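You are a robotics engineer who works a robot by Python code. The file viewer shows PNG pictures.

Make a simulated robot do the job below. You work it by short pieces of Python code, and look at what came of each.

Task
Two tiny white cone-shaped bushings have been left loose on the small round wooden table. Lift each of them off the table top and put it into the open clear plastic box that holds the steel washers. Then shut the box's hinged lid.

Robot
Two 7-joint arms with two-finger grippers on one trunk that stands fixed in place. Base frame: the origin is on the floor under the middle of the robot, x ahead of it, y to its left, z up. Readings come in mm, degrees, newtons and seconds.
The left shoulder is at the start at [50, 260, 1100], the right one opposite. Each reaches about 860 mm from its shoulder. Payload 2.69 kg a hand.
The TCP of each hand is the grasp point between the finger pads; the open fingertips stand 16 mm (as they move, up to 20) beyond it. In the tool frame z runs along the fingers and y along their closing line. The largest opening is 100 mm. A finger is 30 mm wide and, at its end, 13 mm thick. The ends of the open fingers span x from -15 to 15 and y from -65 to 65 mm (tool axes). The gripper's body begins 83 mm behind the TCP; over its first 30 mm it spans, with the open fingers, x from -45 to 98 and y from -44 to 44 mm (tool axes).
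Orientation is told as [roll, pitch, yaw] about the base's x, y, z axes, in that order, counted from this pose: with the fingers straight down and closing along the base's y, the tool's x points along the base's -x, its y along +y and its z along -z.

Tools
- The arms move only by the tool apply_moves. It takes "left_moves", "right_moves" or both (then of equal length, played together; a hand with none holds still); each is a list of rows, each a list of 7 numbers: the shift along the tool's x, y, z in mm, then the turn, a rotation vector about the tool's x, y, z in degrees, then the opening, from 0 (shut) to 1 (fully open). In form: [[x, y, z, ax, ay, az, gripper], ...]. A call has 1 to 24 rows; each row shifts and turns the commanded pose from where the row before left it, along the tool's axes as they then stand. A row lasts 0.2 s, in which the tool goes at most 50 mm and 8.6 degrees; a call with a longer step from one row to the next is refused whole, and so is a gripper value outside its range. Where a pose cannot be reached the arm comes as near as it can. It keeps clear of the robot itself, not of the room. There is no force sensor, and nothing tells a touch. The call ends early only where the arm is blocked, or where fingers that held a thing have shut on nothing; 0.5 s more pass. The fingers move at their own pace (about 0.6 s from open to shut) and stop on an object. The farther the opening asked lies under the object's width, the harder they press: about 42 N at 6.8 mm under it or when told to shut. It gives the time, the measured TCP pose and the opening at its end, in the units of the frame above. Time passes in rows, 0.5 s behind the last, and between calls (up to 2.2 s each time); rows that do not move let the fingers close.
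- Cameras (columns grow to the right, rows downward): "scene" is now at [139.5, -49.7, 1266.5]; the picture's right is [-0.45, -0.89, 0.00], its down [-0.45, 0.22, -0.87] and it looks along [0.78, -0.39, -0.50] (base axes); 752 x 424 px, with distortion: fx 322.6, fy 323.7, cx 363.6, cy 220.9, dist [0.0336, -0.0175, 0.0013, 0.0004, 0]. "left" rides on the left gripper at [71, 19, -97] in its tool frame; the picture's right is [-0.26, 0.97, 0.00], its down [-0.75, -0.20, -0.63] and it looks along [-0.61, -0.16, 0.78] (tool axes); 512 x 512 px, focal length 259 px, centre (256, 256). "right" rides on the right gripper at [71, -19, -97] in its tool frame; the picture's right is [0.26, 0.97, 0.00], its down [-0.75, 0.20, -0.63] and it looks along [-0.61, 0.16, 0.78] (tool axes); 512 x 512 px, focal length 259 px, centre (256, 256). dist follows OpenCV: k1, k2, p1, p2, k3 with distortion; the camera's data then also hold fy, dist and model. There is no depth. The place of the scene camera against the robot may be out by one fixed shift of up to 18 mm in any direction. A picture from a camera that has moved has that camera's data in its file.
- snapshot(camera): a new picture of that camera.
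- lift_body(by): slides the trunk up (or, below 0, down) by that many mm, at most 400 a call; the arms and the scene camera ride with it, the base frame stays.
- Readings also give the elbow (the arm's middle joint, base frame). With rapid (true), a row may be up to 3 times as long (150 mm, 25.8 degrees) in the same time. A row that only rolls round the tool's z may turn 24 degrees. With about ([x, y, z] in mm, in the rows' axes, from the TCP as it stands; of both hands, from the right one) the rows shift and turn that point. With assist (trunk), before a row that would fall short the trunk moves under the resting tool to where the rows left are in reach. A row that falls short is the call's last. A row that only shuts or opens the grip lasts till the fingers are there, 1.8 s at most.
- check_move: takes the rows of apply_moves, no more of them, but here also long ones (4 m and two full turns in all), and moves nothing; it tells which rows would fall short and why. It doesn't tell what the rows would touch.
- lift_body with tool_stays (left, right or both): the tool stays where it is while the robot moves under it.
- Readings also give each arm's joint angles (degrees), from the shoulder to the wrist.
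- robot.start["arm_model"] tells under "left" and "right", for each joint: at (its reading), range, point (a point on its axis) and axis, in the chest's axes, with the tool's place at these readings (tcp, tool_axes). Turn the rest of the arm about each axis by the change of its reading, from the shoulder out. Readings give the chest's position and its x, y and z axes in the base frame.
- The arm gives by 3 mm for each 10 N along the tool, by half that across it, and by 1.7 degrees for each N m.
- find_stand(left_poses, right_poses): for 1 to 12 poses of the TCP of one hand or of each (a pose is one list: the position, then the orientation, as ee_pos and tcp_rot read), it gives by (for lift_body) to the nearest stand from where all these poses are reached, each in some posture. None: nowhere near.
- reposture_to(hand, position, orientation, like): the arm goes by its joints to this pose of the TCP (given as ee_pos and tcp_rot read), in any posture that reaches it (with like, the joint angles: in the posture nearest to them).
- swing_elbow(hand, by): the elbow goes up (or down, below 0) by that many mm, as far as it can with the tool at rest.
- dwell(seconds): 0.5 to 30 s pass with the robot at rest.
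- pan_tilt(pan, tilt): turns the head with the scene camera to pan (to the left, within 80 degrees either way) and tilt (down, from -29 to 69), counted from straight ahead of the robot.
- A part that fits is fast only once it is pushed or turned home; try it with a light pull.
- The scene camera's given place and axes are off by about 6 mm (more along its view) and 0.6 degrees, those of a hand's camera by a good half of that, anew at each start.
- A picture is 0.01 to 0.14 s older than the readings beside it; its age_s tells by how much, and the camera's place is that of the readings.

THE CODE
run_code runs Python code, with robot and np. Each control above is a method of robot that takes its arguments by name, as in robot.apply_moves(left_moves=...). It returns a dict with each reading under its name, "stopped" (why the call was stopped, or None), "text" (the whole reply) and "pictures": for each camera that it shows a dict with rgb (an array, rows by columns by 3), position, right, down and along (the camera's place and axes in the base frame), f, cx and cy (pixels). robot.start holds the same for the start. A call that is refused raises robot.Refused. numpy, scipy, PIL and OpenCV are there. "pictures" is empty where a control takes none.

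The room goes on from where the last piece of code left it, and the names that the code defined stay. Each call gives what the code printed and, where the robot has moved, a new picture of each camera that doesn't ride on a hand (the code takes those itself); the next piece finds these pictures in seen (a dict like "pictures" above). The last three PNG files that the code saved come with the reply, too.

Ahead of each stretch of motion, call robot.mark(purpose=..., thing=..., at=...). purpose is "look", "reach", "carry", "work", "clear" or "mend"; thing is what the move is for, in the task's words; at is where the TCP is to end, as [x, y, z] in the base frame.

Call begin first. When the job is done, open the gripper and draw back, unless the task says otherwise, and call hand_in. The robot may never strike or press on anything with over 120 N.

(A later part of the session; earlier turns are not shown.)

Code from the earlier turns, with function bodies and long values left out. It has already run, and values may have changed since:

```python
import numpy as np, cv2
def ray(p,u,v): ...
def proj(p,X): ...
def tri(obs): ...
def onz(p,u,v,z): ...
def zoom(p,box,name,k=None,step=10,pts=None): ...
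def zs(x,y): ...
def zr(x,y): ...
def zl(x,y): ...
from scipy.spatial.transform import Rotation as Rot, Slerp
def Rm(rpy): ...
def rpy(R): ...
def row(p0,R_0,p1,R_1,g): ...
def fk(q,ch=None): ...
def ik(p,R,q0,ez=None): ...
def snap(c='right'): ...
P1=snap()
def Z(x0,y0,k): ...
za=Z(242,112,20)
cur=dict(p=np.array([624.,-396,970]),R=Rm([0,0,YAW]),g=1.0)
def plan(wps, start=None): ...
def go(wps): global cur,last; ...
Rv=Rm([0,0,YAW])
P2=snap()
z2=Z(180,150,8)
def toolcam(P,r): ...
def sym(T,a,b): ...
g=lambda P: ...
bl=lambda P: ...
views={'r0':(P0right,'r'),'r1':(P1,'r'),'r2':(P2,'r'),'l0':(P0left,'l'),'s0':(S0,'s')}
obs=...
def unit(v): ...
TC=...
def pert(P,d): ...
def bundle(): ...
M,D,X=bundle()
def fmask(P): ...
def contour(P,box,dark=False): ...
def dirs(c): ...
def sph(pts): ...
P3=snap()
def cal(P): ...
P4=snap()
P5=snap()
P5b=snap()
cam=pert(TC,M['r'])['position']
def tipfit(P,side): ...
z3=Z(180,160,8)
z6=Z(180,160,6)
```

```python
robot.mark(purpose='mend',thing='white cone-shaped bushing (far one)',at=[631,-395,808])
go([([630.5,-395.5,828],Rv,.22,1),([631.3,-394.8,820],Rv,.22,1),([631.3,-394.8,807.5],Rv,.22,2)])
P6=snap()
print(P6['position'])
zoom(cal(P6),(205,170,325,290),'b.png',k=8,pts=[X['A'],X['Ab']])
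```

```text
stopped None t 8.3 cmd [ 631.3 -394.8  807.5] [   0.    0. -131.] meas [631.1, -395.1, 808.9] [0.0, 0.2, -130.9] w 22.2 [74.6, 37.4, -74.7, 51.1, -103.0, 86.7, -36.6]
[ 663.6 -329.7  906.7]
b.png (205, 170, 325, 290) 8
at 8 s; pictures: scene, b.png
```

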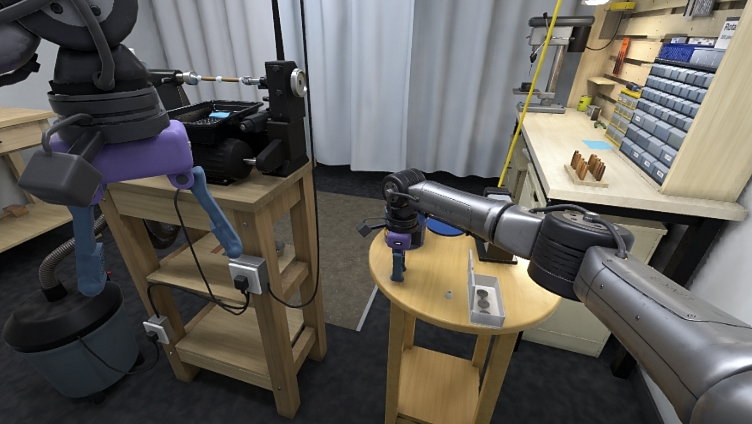

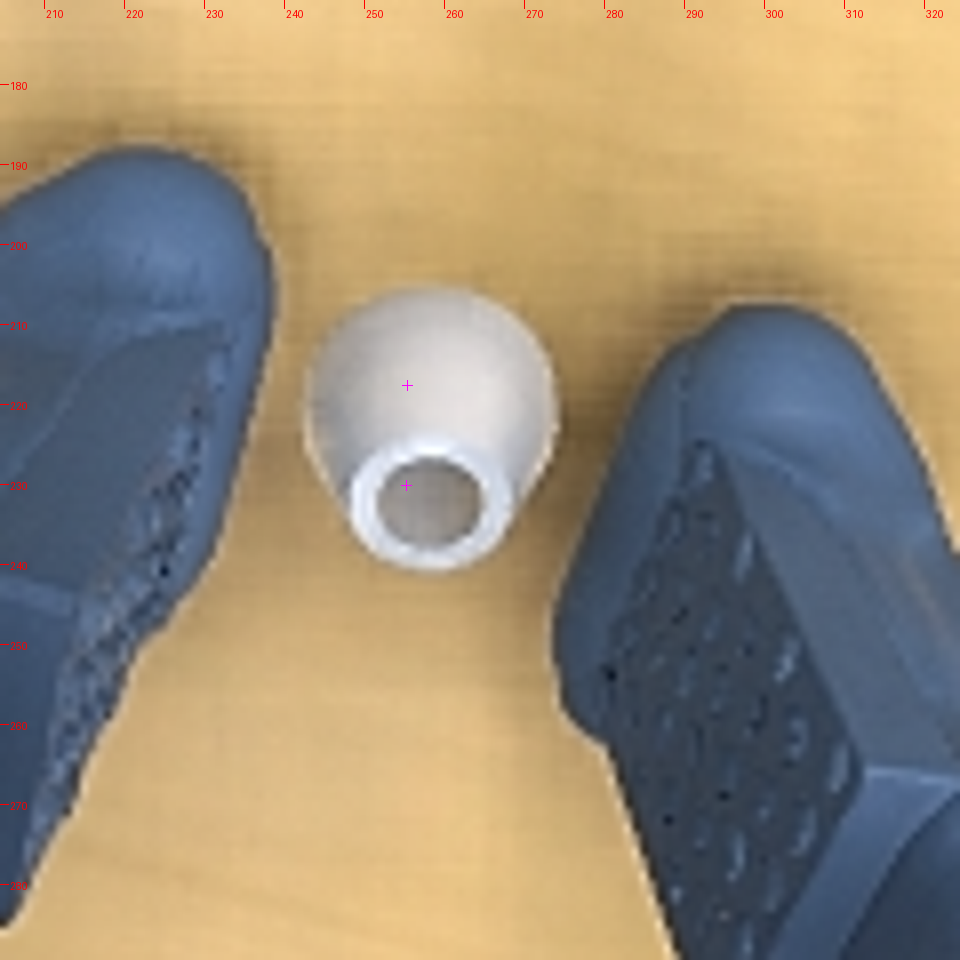

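```python
go([(cur['p'],Rv,.121,1)])
P7=snap()
print(P7['position'])
zoom(cal(P7),(205,170,325,290),'b.png',k=8,pts=[X['A'],X['Ab']])
```

```text
stopped None t 8.9 cmd [ 631.3 -394.8  807.5] [   0.    0. -131.] meas [631.2, -395.0, 808.5] [0.0, 0.2, -130.9] w 13.7 [74.6, 37.5, -74.7, 51.2, -103.0, 86.7, -36.6]
[ 663.7 -329.6  906.3]
b.png (205, 170, 325, 290) 8
at 9 s; pictures: scene, b.png
```

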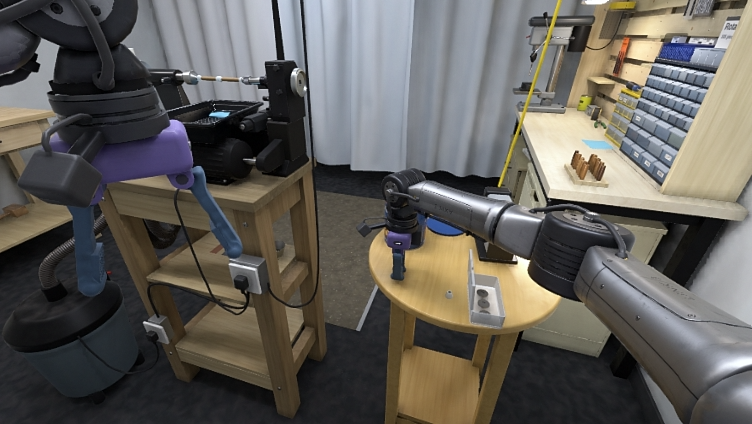

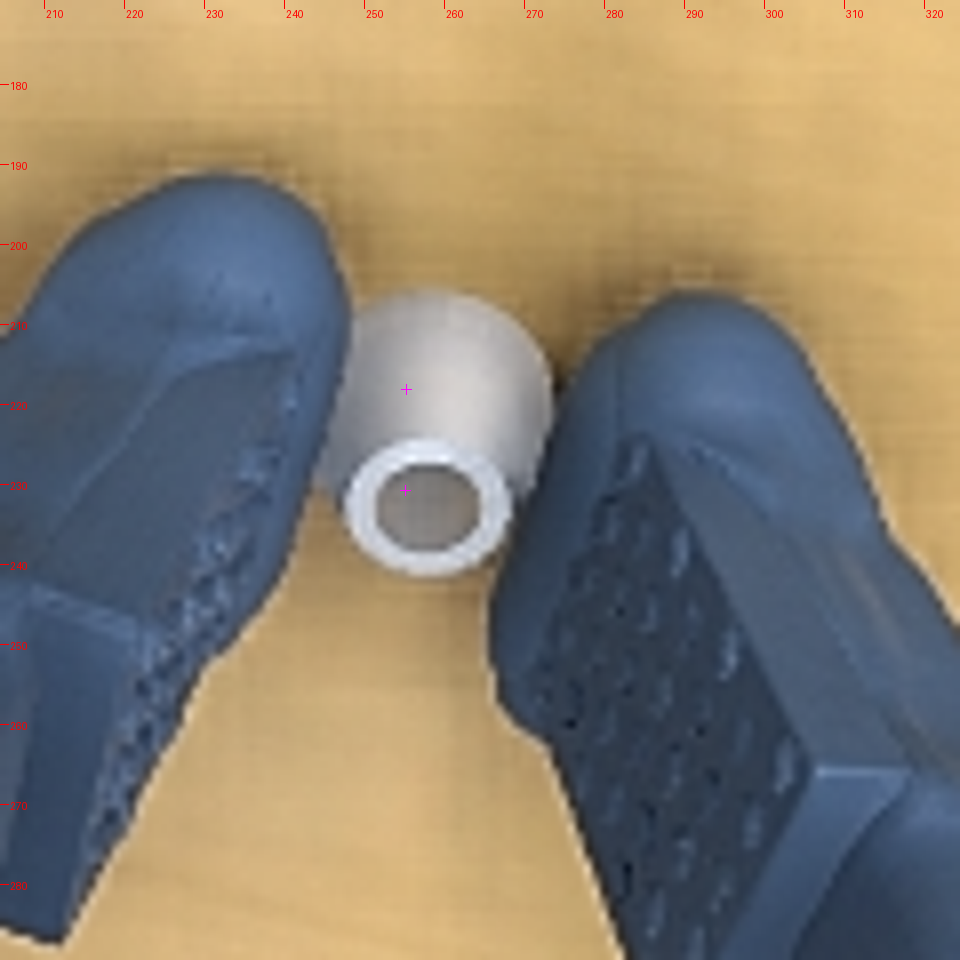

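```python
robot.mark(purpose='carry',thing='white cone-shaped bushing (far one)',at=[478,-515,817])
go([([631.3,-394.8,813],Rv,.121,1),([630,-396,826],Rv,.121,1)])
P8=snap()
print(P8['position'])
zoom(cal(P8),(205,170,325,290),'b.png',k=8,pts=[X['A'],X['Ab']])
```

```text
stopped None t 9.8 cmd [ 630. -396.  826.] [   0.    0. -131.] meas [628.2, -395.9, 826.4] [0.0, 0.2, -131.0] w 12.9 [75.9, 38.7, -74.4, 53.3, -102.7, 88.6, -35.8]
[ 661.3 -330.1  923.8]
b.png (205, 170, 325, 290) 8
at 10 s; pictures: scene, b.png
```

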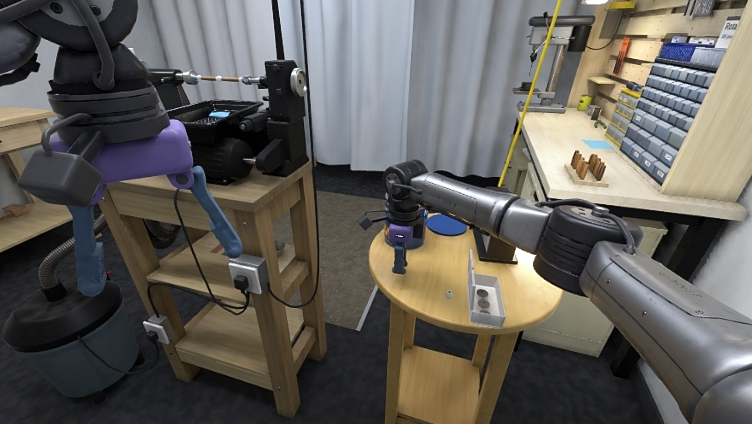

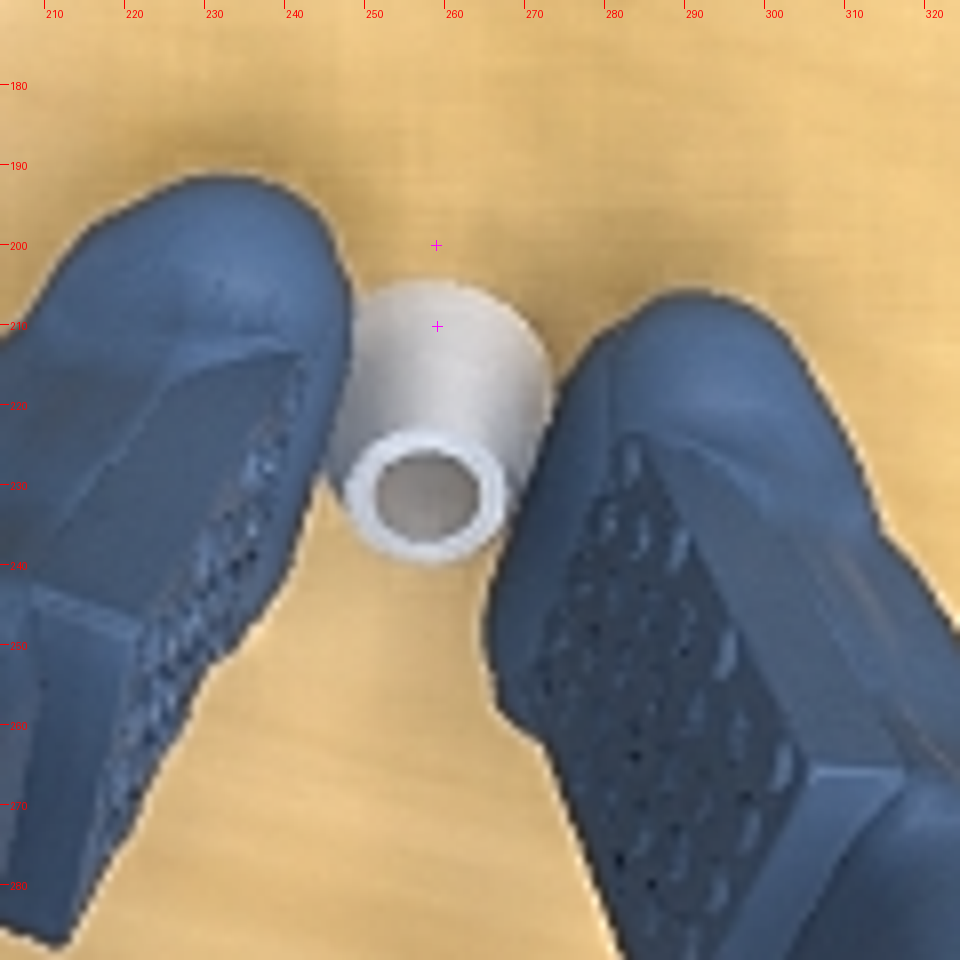

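```python
G=.121
go([([622,-402,858],Rv,G,1),([606,-415,895],Rv,G,1),([580,-436,920],Rv,G,1),([548,-463,931],Rv,G,1),([516,-489,932],Rv,G,1),([493,-508,927],Rv,G,1),([485,-514.5,905],Rv,G,1),([484.5,-515,875],Rv,G,1),([484.5,-515,852],Rv,G,1)])
P9=snap()
print(P9['position'])
zoom(cal(P9),(76,80,436,400),'b.png',k=4,pts=[X['w1'],X['w2'],X['w3'],X['hingefar'],X['hingenear'],[484.5,-515,795.5]])
```

```text
stopped None t 12.1 cmd [ 484.5 -515.   852. ] [   0.    0. -131.] meas [482.7, -513.9, 850.1] [-0.1, 0.1, -130.9] w 12.9 [69.6, 71.6, -71.8, 85.5, -96.1, 88.3, -36.1]
[ 514.1 -448.8  947. ]
b.png (76, 80, 436, 400) 4
at 12 s; pictures: scene, b.png
```

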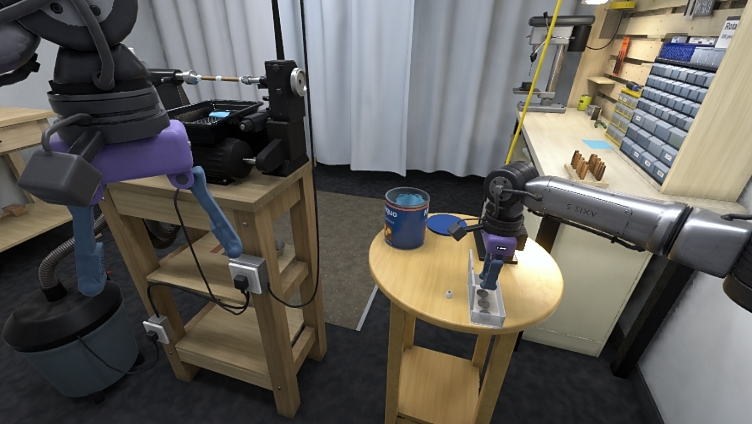

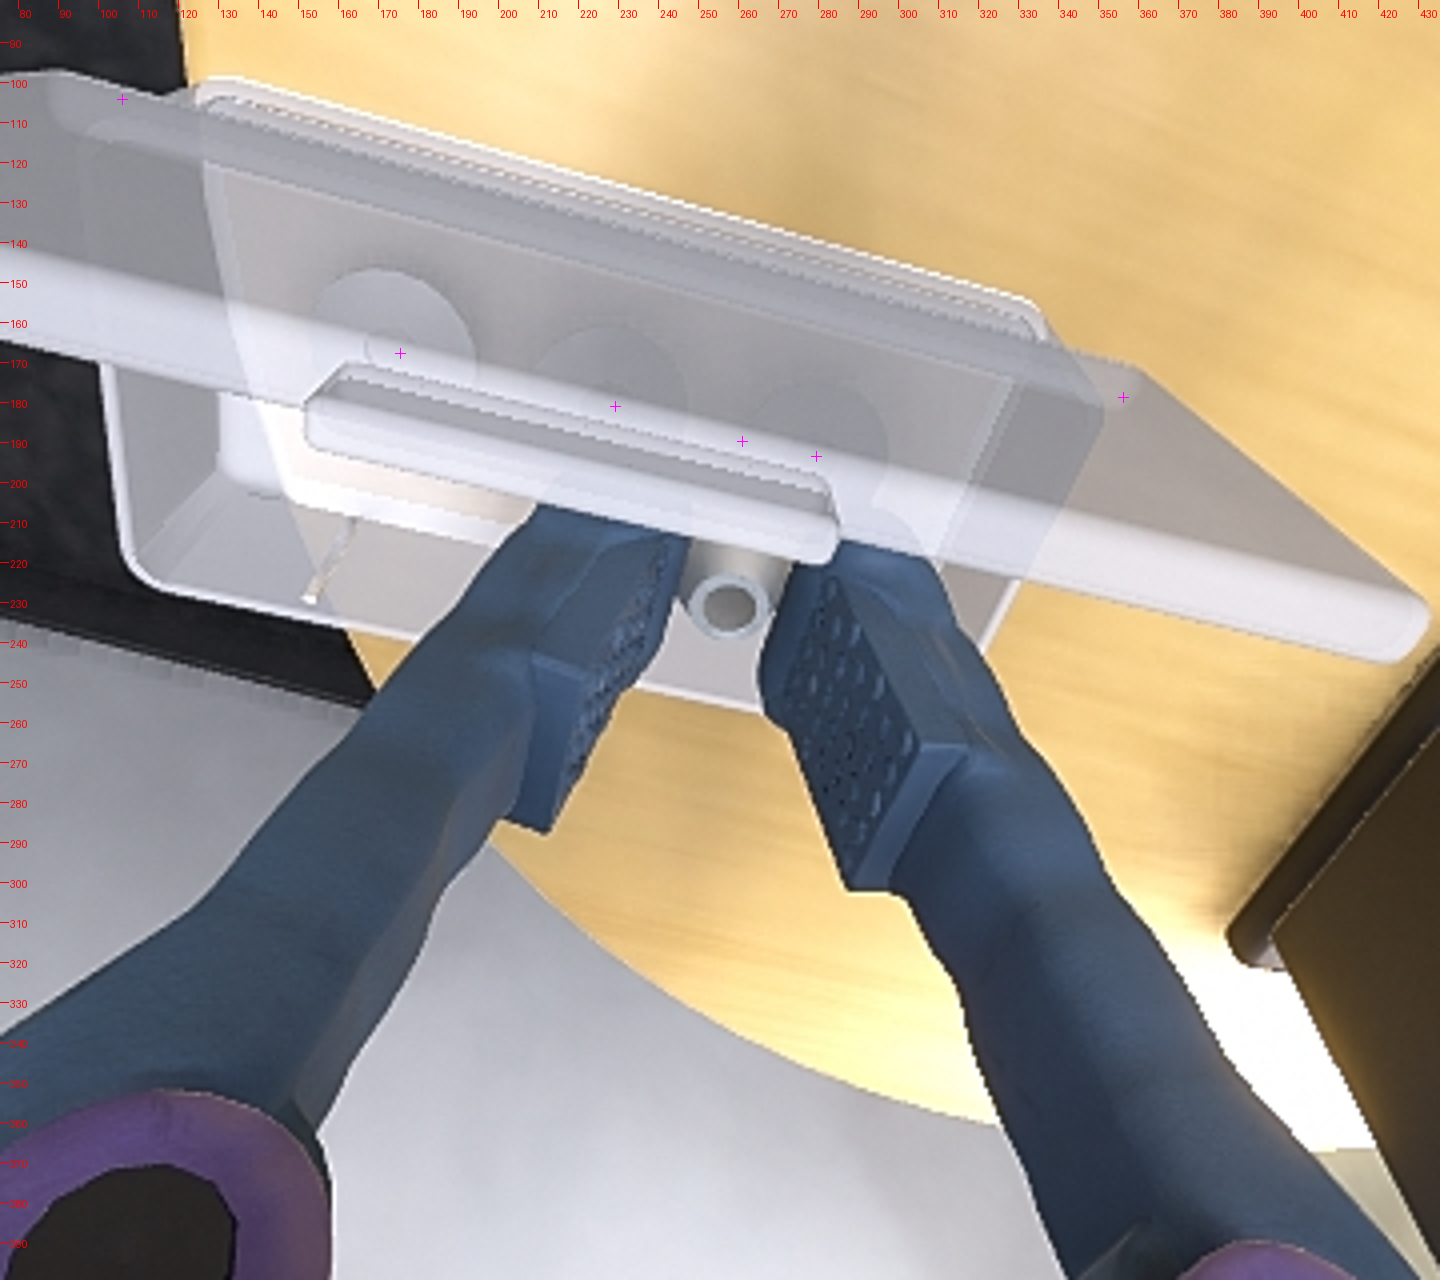

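```python
z9=Z(76,80,4)
C9=cal(P9);C1=cal(P1);C0=cal(P0right);C2=cal(P2)
u=unit([.752,-.659,0]);n=np.array([-u[1],u[0],0]);O=np.array([469.5,-501.7,0])
def bx(p):return np.array([(p-O)@u,(p-O)@n,p[2]])
def W(a,b,z):return O+u*a+n*b+np.array([0,0,z])
for nm,a in [('w1',(812,455)),('w2',(608,402)),('w3',(393,345)),('tabfar',(836,545)),('tabnear',(304,422)),('lidfar',(1418,635))]:
    o=[(C9,*z9(*a))]+[(cal(views[v][0]),*uv) for v,uv in obs[nm].items() if v[0]=='r']
    Y,e=tri(o);print(nm,Y,bx(Y),e)
for nm,a,z in [('front rim',(700,700),822),('front rim',(300,617),822),('end rim near',(110,420),822),('end rim far',(1005,612),822),('base back',(300,92),791),('base back',(1000,288),791),('floor front',(400,525),794),('floor back',(600,272),794),('lid top out',(1200,530),885),('lid top in',(1200,620),886),('lid bottom out',(1100,357),824),('lid bottom in',(1080,403),824)]:
    print(nm,bx(onz(C9,*z9(*a),z)))
print('tcp',bx(np.array(last['right_ee_pos'])))
zoom(seen['scene'],(430,200,540,335),'a.png',k=9)
```

```text
w1 [ 493.5 -522.5  795.1] [ 31.8   0.2 795.1] [0.6, 1.1, 0.2, 0.7]
w2 [ 469.4 -501.7  794.7] [ -0.1  -0.  794.7] [1.2, 1.0, 0.3]
w3 [ 445.5 -480.6  795.6] [-32.    0.1 795.6] [1.3, 0.7, 0.7]
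tabfar [ 505.  -483.2  892.6] [ 14.5  37.3 892.6] [0.9, 0.5, 0.6]
tabnear [ 482.7 -463.   893.6] [-15.6  37.8 893.6] [0.8, 0.9, 0.3]
lidfar [ 539.  -513.7  883.7] [ 60.2  36.8 883.7] [0.6, 0.2, 0.7]
front rim [ 21.8 -30.8 822. ]
front rim [-37.5 -31.6 822. ]
end rim near [-61.1  -7.3 822. ]
end rim far [ 59.7  -3.6 822. ]
base back [-48.3  28.9 791. ]
base back [ 49.9  30.6 791. ]
floor front [-30.2 -30.1 794. ]
floor back [ -6.2  18.2 794. ]
lid top out [ 38.6  40.7 885. ]
lid top in [ 41.8  34.8 886. ]
lid bottom out [ 54.   33.8 824. ]
lid bottom in [ 54.4  28.  824. ]
tcp [ 18.   -0.5 850.1]
a.png (430, 200, 540, 335) 9
at 12 s; pictures: a.png
```

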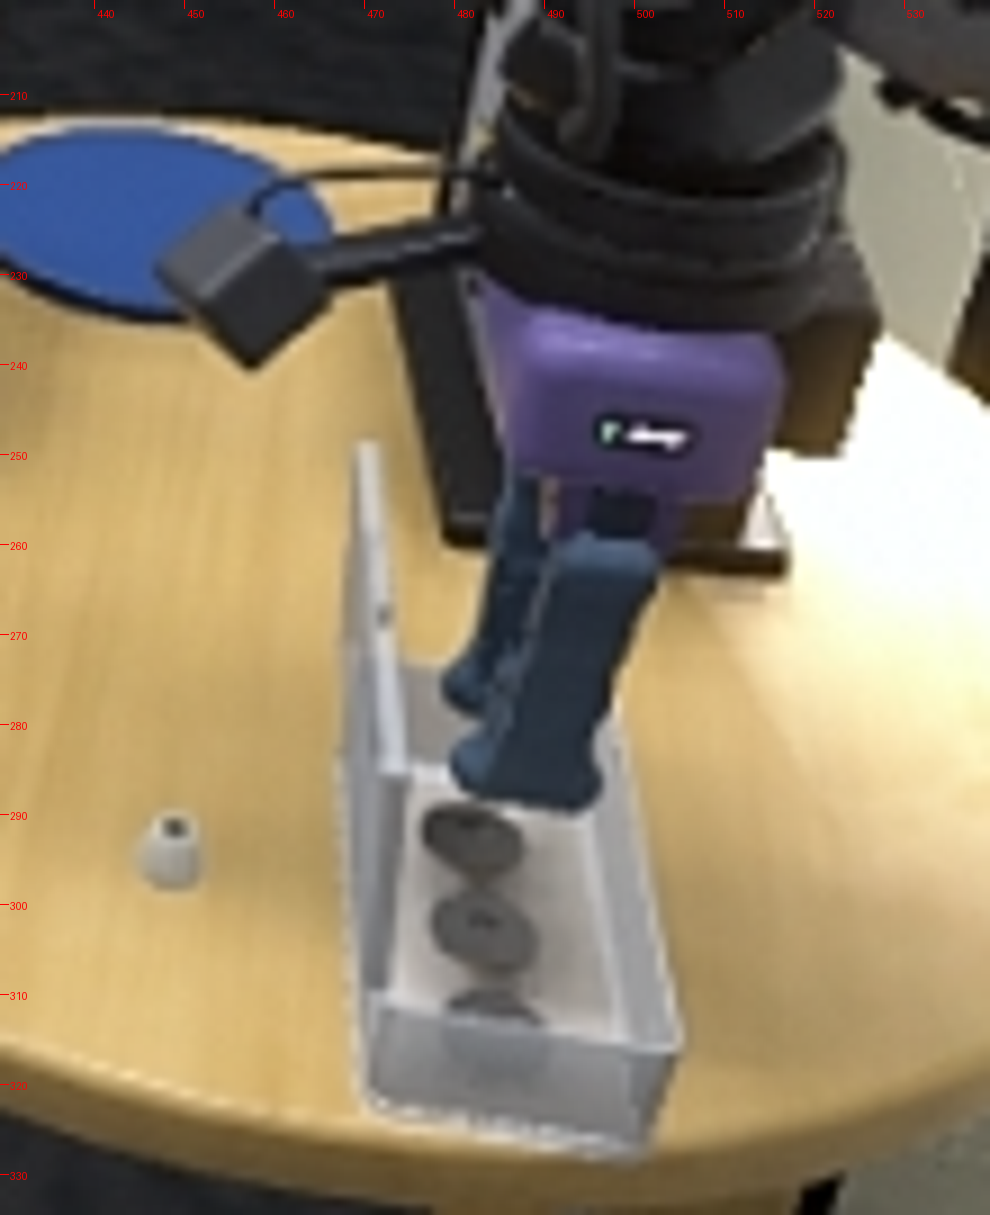

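```python
go([([485.5,-515.8,828],Rv,G,1),([485.5,-515.8,817.5],Rv,G,2)])
P10=snap()
print(P10['position'],bx(np.array(last['right_ee_pos'])))
zoom(cal(P10),(156,140,356,320),'b.png',k=6,pts=[X['w1'],X['w2'],X['w3']])
```

```text
stopped None t 13.0 cmd [ 485.5 -515.8  817.5] [   0.    0. -131.] meas [484.0, -515.4, 815.9] [0.0, 0.2, -130.9] w 12.9 [66.4, 70.5, -72.9, 83.7, -97.1, 84.0, -36.7]
[ 518.  -449.7  913.8] [ 19.9  -0.7 815.9]
b.png (156, 140, 356, 320) 6
at 13 s; pictures: scene, b.png
```

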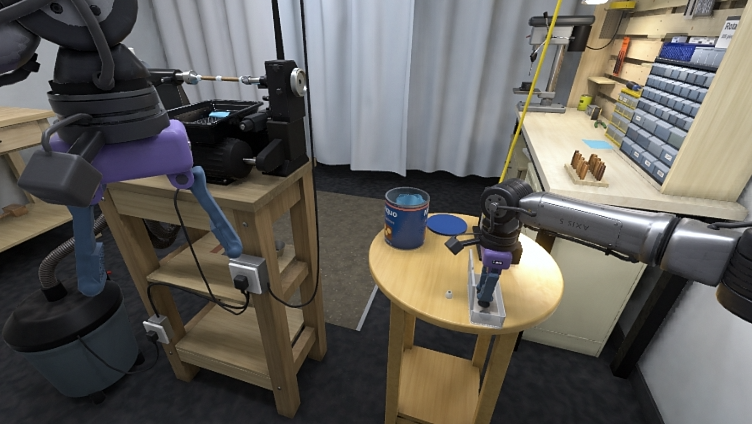

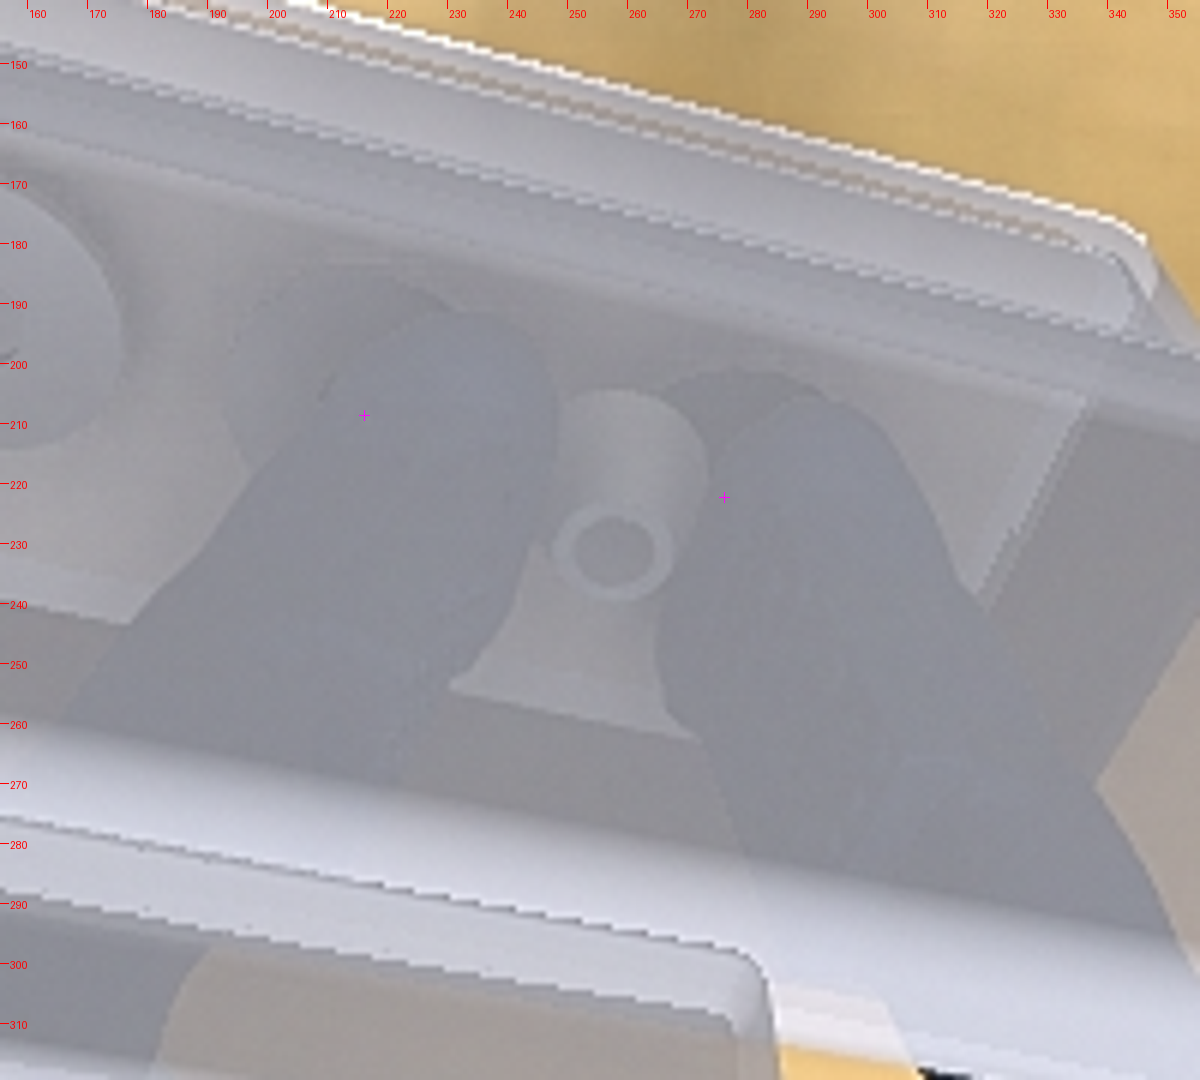

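```python
robot.mark(purpose='clear',thing='white cone-shaped bushing (far one)',at=[485,-515,905])
go([(cur['p'],Rv,.22,1)])
Rt=Rv@Rot.from_rotvec([0,-7.5,0],degrees=True).as_matrix()
print(bx(X['B']),-Rt[:,2]@n)
robot.mark(purpose='reach',thing='white cone-shaped bushing (near the lid)',at=[523,-456,809])
go([([485.5,-515.8,835],Rv,.22,1),([485.5,-515.8,875],Rv,.22,1),(W(20,3,912),Rv,.22,1),(W(17,20,930),Rv,.22,1),(W(12,52,930),Rv@Rot.from_rotvec([0,-3,0],degrees=True).as_matrix(),.22,1),(W(11,70,912),Rt,.22,1),(W(11,71,872),Rt,.22,1),(W(11,70.5,836),Rt,.22,1)])
P11=snap()
print(P11['position'],bx(np.array(last['right_ee_pos'])))
zoom(cal(P11),(116,140,396,400),'b.png',k=4,pts=[X['B'],X['Bb']])
S11=snap('scene');zoom(S11,(400,200,530,335),'a.png',k=8)
```

```text
stopped None t 13.8 cmd [ 485.5 -515.8  817.5] [   0.    0. -131.] meas [484.0, -515.2, 815.9] [0.0, 0.2, -130.9] w 21.6 [66.4, 70.5, -72.9, 83.7, -97.1, 84.0, -36.7]
[  9.9  69.6 802.3] 0.1305251492311914
stopped None t 15.9 cmd [ 524.2 -455.9  836. ] [   0.    -7.5 -131. ] meas [525.2, -456.6, 835.2] [0.0, -7.6, -131.1] w 21.6 [73.1, 57.5, -75.6, 78.9, -102.5, 95.0, -28.8]
[ 567.2 -381.8  922.4] [ 12.2  70.6 835.2]
b.png (116, 140, 396, 400) 4
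a.png (400, 200, 530, 335) 8
at 16 s; pictures: scene, b.png, a.png
```

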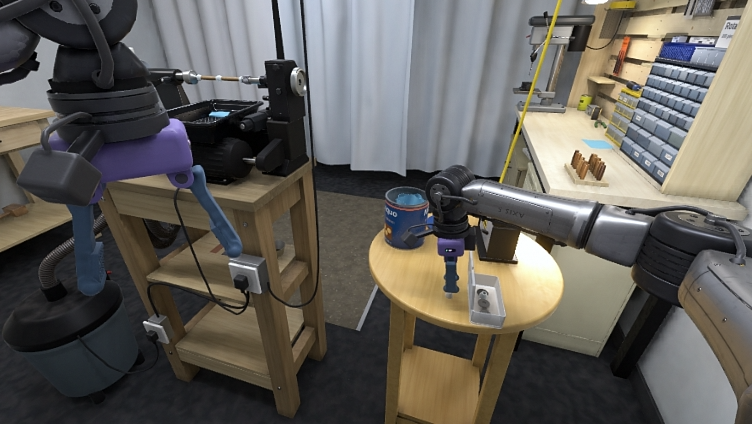

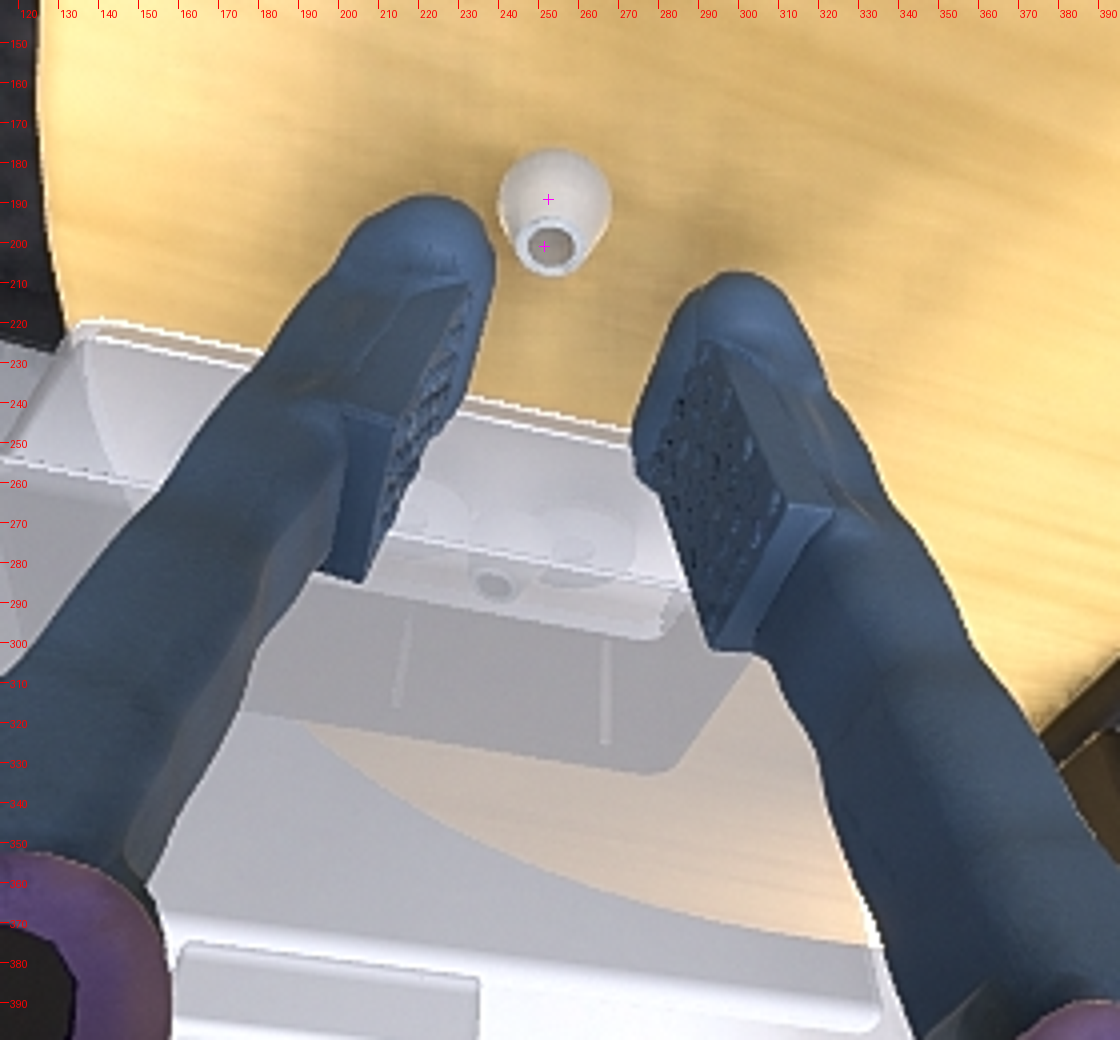

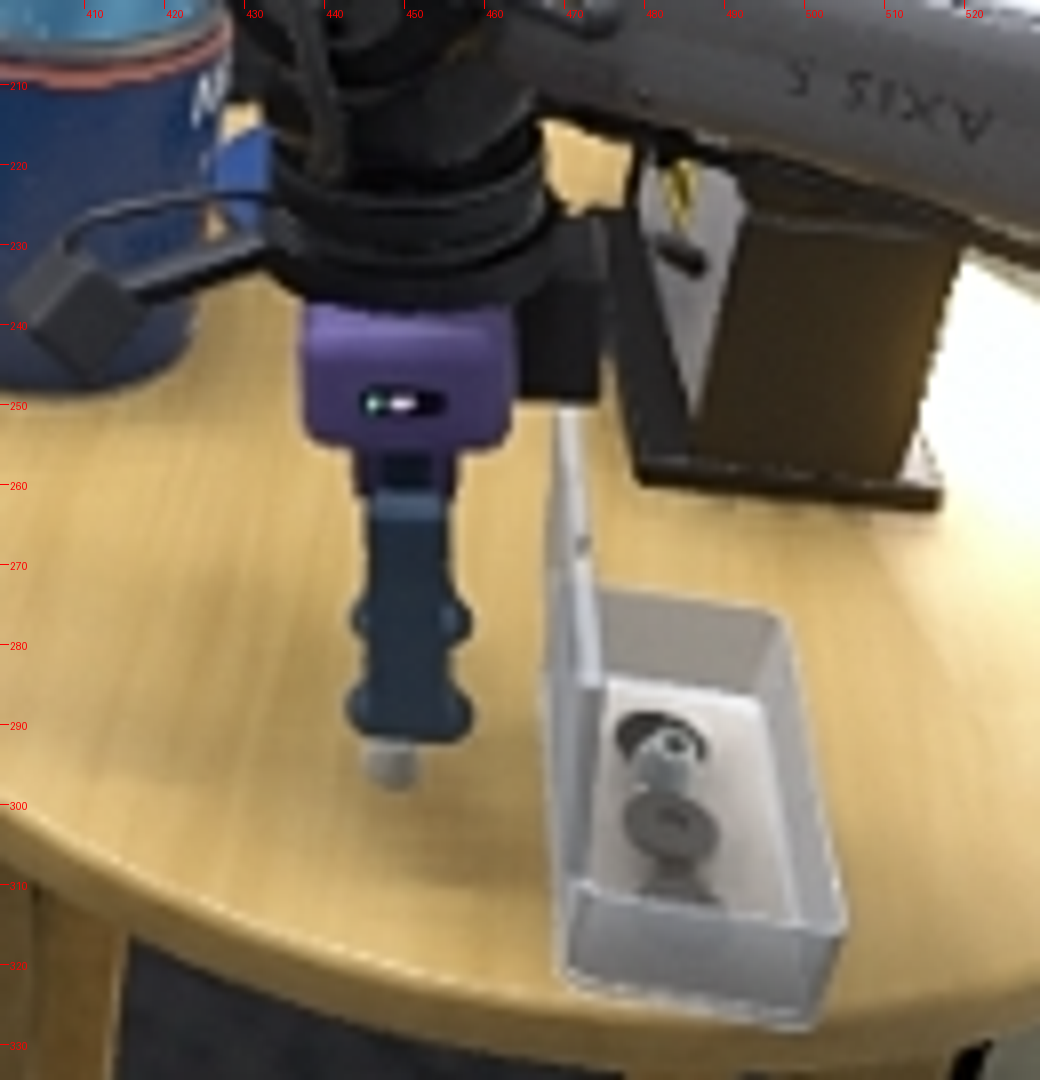

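```python
z11=Z(116,140,4);Bn=onz(cal(P11),*z11(551,246),802);print(bx(Bn),'A in box',bx(onz(cal(P11),*z11(494,585),806.5)))
go([(W(10.2,70.3,819),Rt,.22,1),(W(10.2,70.3,809),Rt,.22,2)])
P12=snap()
print(P12['position'],bx(np.array(last['right_ee_pos'])))
zoom(cal(P12),(116,140,396,420),'b.png',k=4,pts=[X['B'],X['Bb'],X['tabfar'],X['lidfar']])
```

```text
[ 10.8  69.7 802. ] A in box [ 19.   -1.6 806.5]
stopped None t 16.7 cmd [ 523.5 -455.6  809. ] [   0.    -7.5 -131. ] meas [524.9, -455.4, 810.9] [0.0, -7.5, -131.1] w 21.6 [70.7, 57.1, -76.2, 78.1, -103.3, 91.9, -28.8]
[ 565.3 -380.9  897.9] [ 11.2  71.3 810.9]
b.png (116, 140, 396, 420) 4
at 17 s; pictures: scene, b.png
```

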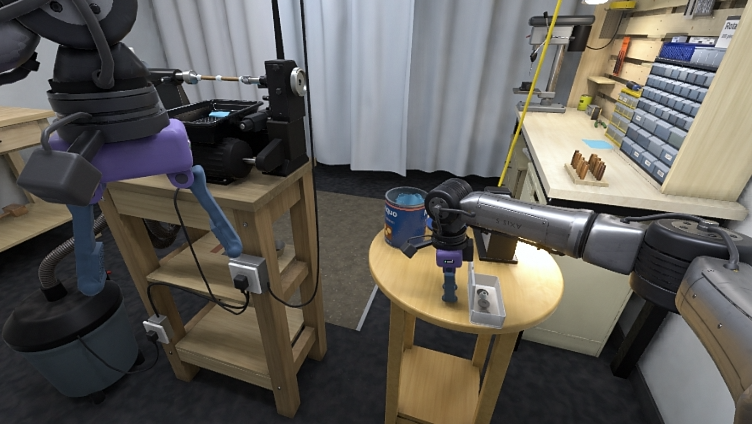

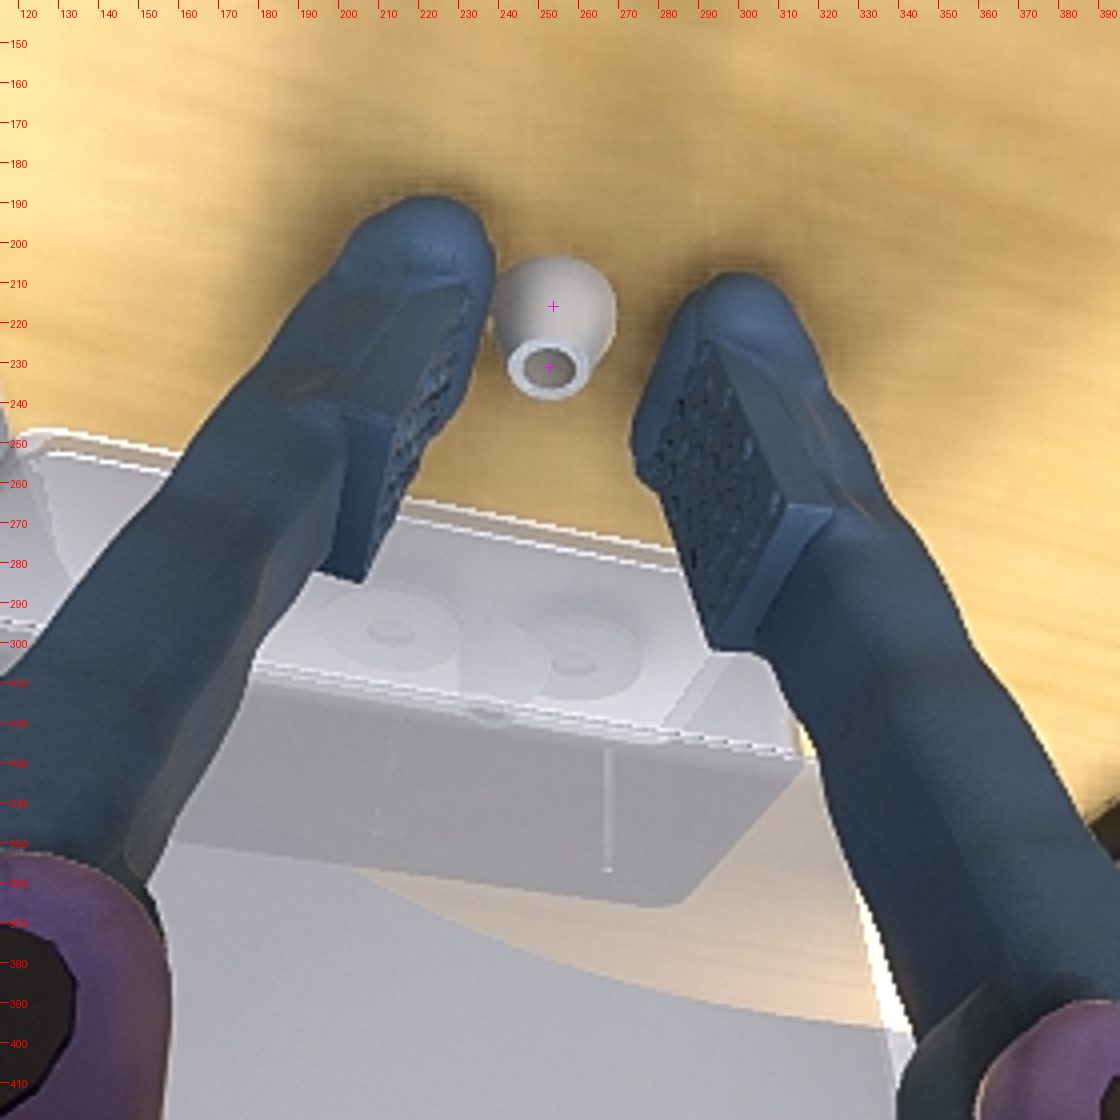

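```python
G=.117
go([(cur['p'],Rt,G,1)])
P13=snap()
robot.mark(purpose='carry',thing='white cone-shaped bushing (near the lid)',at=list(map(float,W(-20,0,816))))
go([(W(10.2,70.3,815),Rt,G,1),(W(10,70.5,828),Rt,G,1)])
P14=snap()
zoom(cal(P13),(205,170,325,290),'a.png',k=6,pts=[X['B'],X['Bb']])
zoom(cal(P14),(205,170,325,290),'b.png',k=6,pts=[X['B'],X['Bb']])
```

```text
stopped None t 17.5 cmd [ 523.5 -455.6  809. ] [   0.    -7.5 -131. ] meas [524.5, -455.3, 809.4] [0.1, -7.5, -131.1] w 12.4 [70.7, 57.2, -76.2, 78.1, -103.3, 91.9, -28.8]
stopped None t 18.3 cmd [ 523.5 -455.3  828. ] [   0.    -7.5 -131. ] meas [525.4, -456.0, 828.3] [0.1, -7.5, -131.1] w 12.4 [72.2, 57.6, -75.6, 79.1, -102.8, 94.0, -28.6]
a.png (205, 170, 325, 290) 6
b.png (205, 170, 325, 290) 6
at 18 s; pictures: scene, a.png, b.png
```

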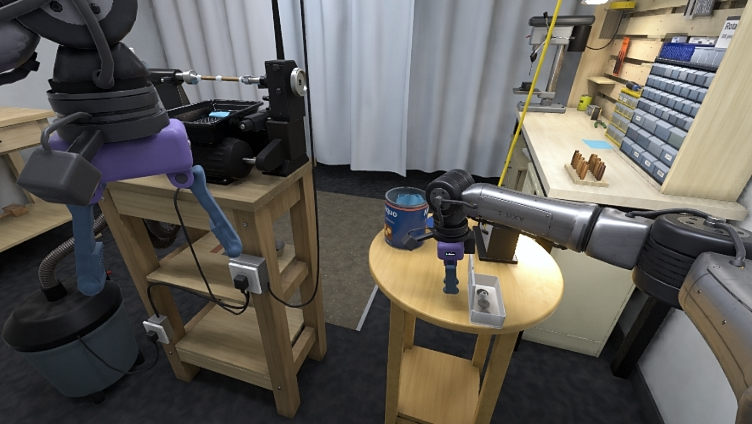

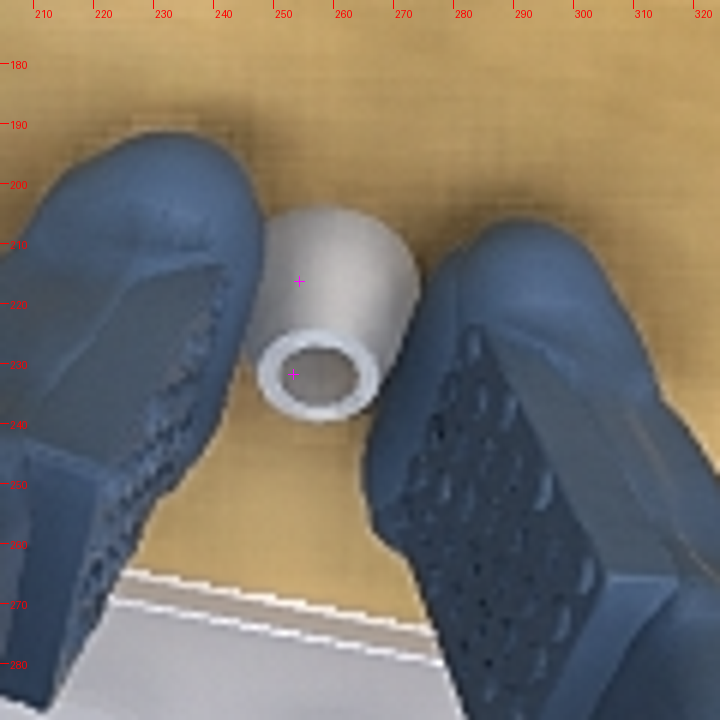

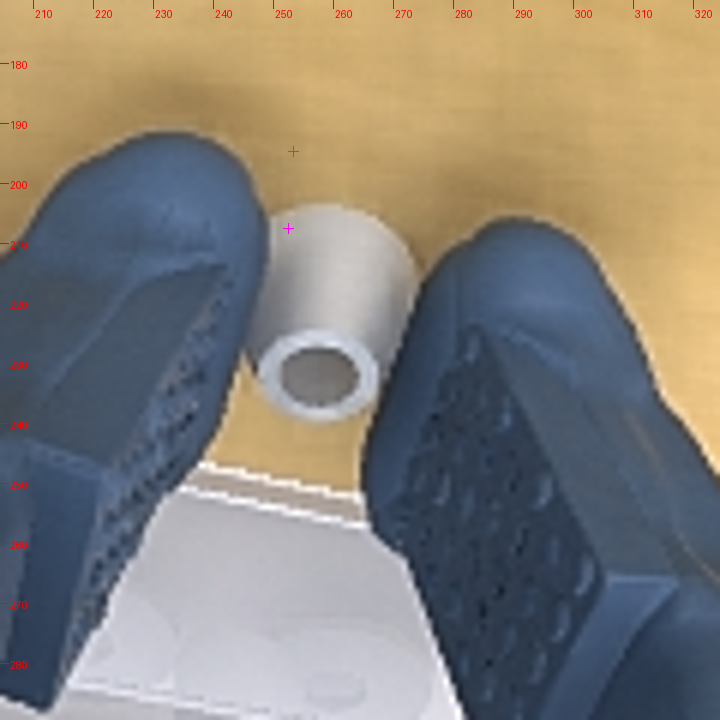

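```python
def tilt(t):return Rv@Rot.from_rotvec([0,-t,0],degrees=True).as_matrix()
go([(W(9,71,860),Rt,G,1),(W(6,70,895),Rt,G,1),(W(2,66,921),tilt(5),G,1),(W(-5,45,931),tilt(2),G,1),(W(-12,18,931),Rv,G,1),(W(-17,3,920),Rv,G,1),(W(-19,0,893),Rv,G,1),(W(-19,0,860),Rv,G,1),(W(-19,0,833),Rv,G,1),(W(-19,0,822),Rv,G,1),(W(-19,0,817.7),Rv,G,1)])
P15=snap()
print(P15['position'],bx(np.array(last['right_ee_pos'])))
zoom(cal(P15),(136,130,396,330),'b.png',k=5,pts=[X['w1'],X['w2'],X['w3'],X['tabnear']])
```

```text
stopped None t 20.7 cmd [ 455.2 -489.2  817.7] [   0.    0. -131.] meas [455.3, -489.8, 818.4] [0.0, -0.2, -130.8] w 12.4 [64.7, 74.6, -72.7, 94.0, -97.1, 83.4, -30.3]
[ 488.6 -423.5  916.1] [-18.5  -0.4 818.4]
b.png (136, 130, 396, 330) 5
at 21 s; pictures: scene, b.png
```

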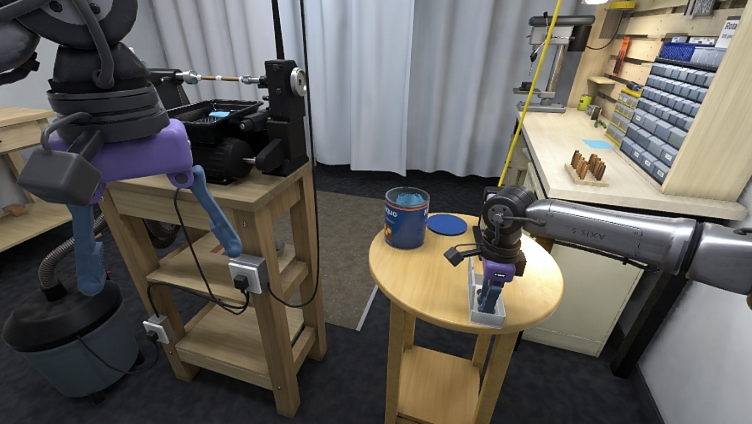

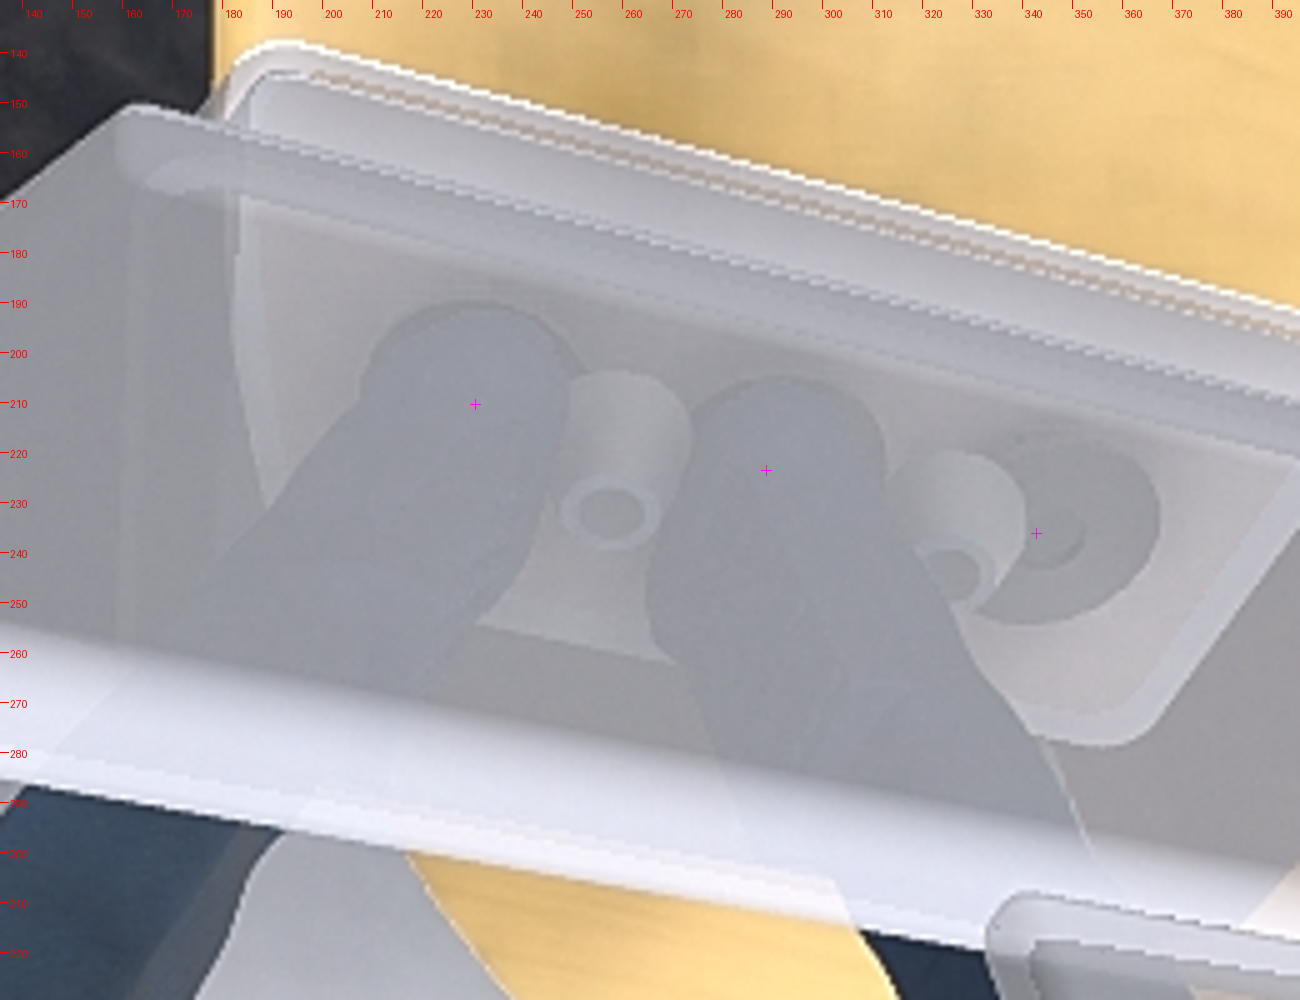

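```python
robot.mark(purpose='clear',thing='white cone-shaped bushing (near the lid)',at=list(map(float,W(-17,3,912))))
go([(W(-19,0,815.5),Rv,G,1),(W(-19,0,815.5),Rv,.22,1)])
robot.mark(purpose='reach',thing="box's hinged lid",at=list(map(float,W(0,61,885))))
go([(W(-19,0,835),Rv,.22,1),(W(-19,0,875),Rv,.22,1),(W(-17,3,912),Rv,.22,1),(W(-12,20,929),Rv,.22,1),(W(-5,50,929),Rv,.22,1),(W(-1,66,914),Rv,.22,1),(W(0,65,894),Rv,.22,1),(W(0,61,885),Rv,.22,1)])
P16=snap()
print(P16['position'],bx(np.array(last['right_ee_pos'])))
zoom(cal(P16),(76,110,416,370),'b.png',k=4,pts=[X['w1'],X['w2'],X['w3'],X['tabnear'],X['tabfar']])
S16=snap('scene');zoom(S16,(420,220,530,335),'a.png',k=9)
```

```text
stopped None t 21.8 cmd [ 455.2 -489.2  815.5] [   0.    0. -131.] meas [454.8, -487.8, 815.4] [0.0, -0.1, -130.8] w 22.2 [64.5, 74.5, -72.7, 94.0, -97.2, 83.1, -30.3]
stopped None t 23.9 cmd [ 509.7 -455.8  885. ] [   0.    0. -131.] meas [509.2, -453.4, 884.6] [0.0, -0.2, -130.8] w 22.2 [75.5, 65.0, -72.1, 87.3, -96.4, 94.4, -28.0]
[ 542.1 -388.4  981.9] [ -2.   62.5 884.6]
b.png (76, 110, 416, 370) 4
a.png (420, 220, 530, 335) 9
at 24 s; pictures: scene, b.png, a.png
```

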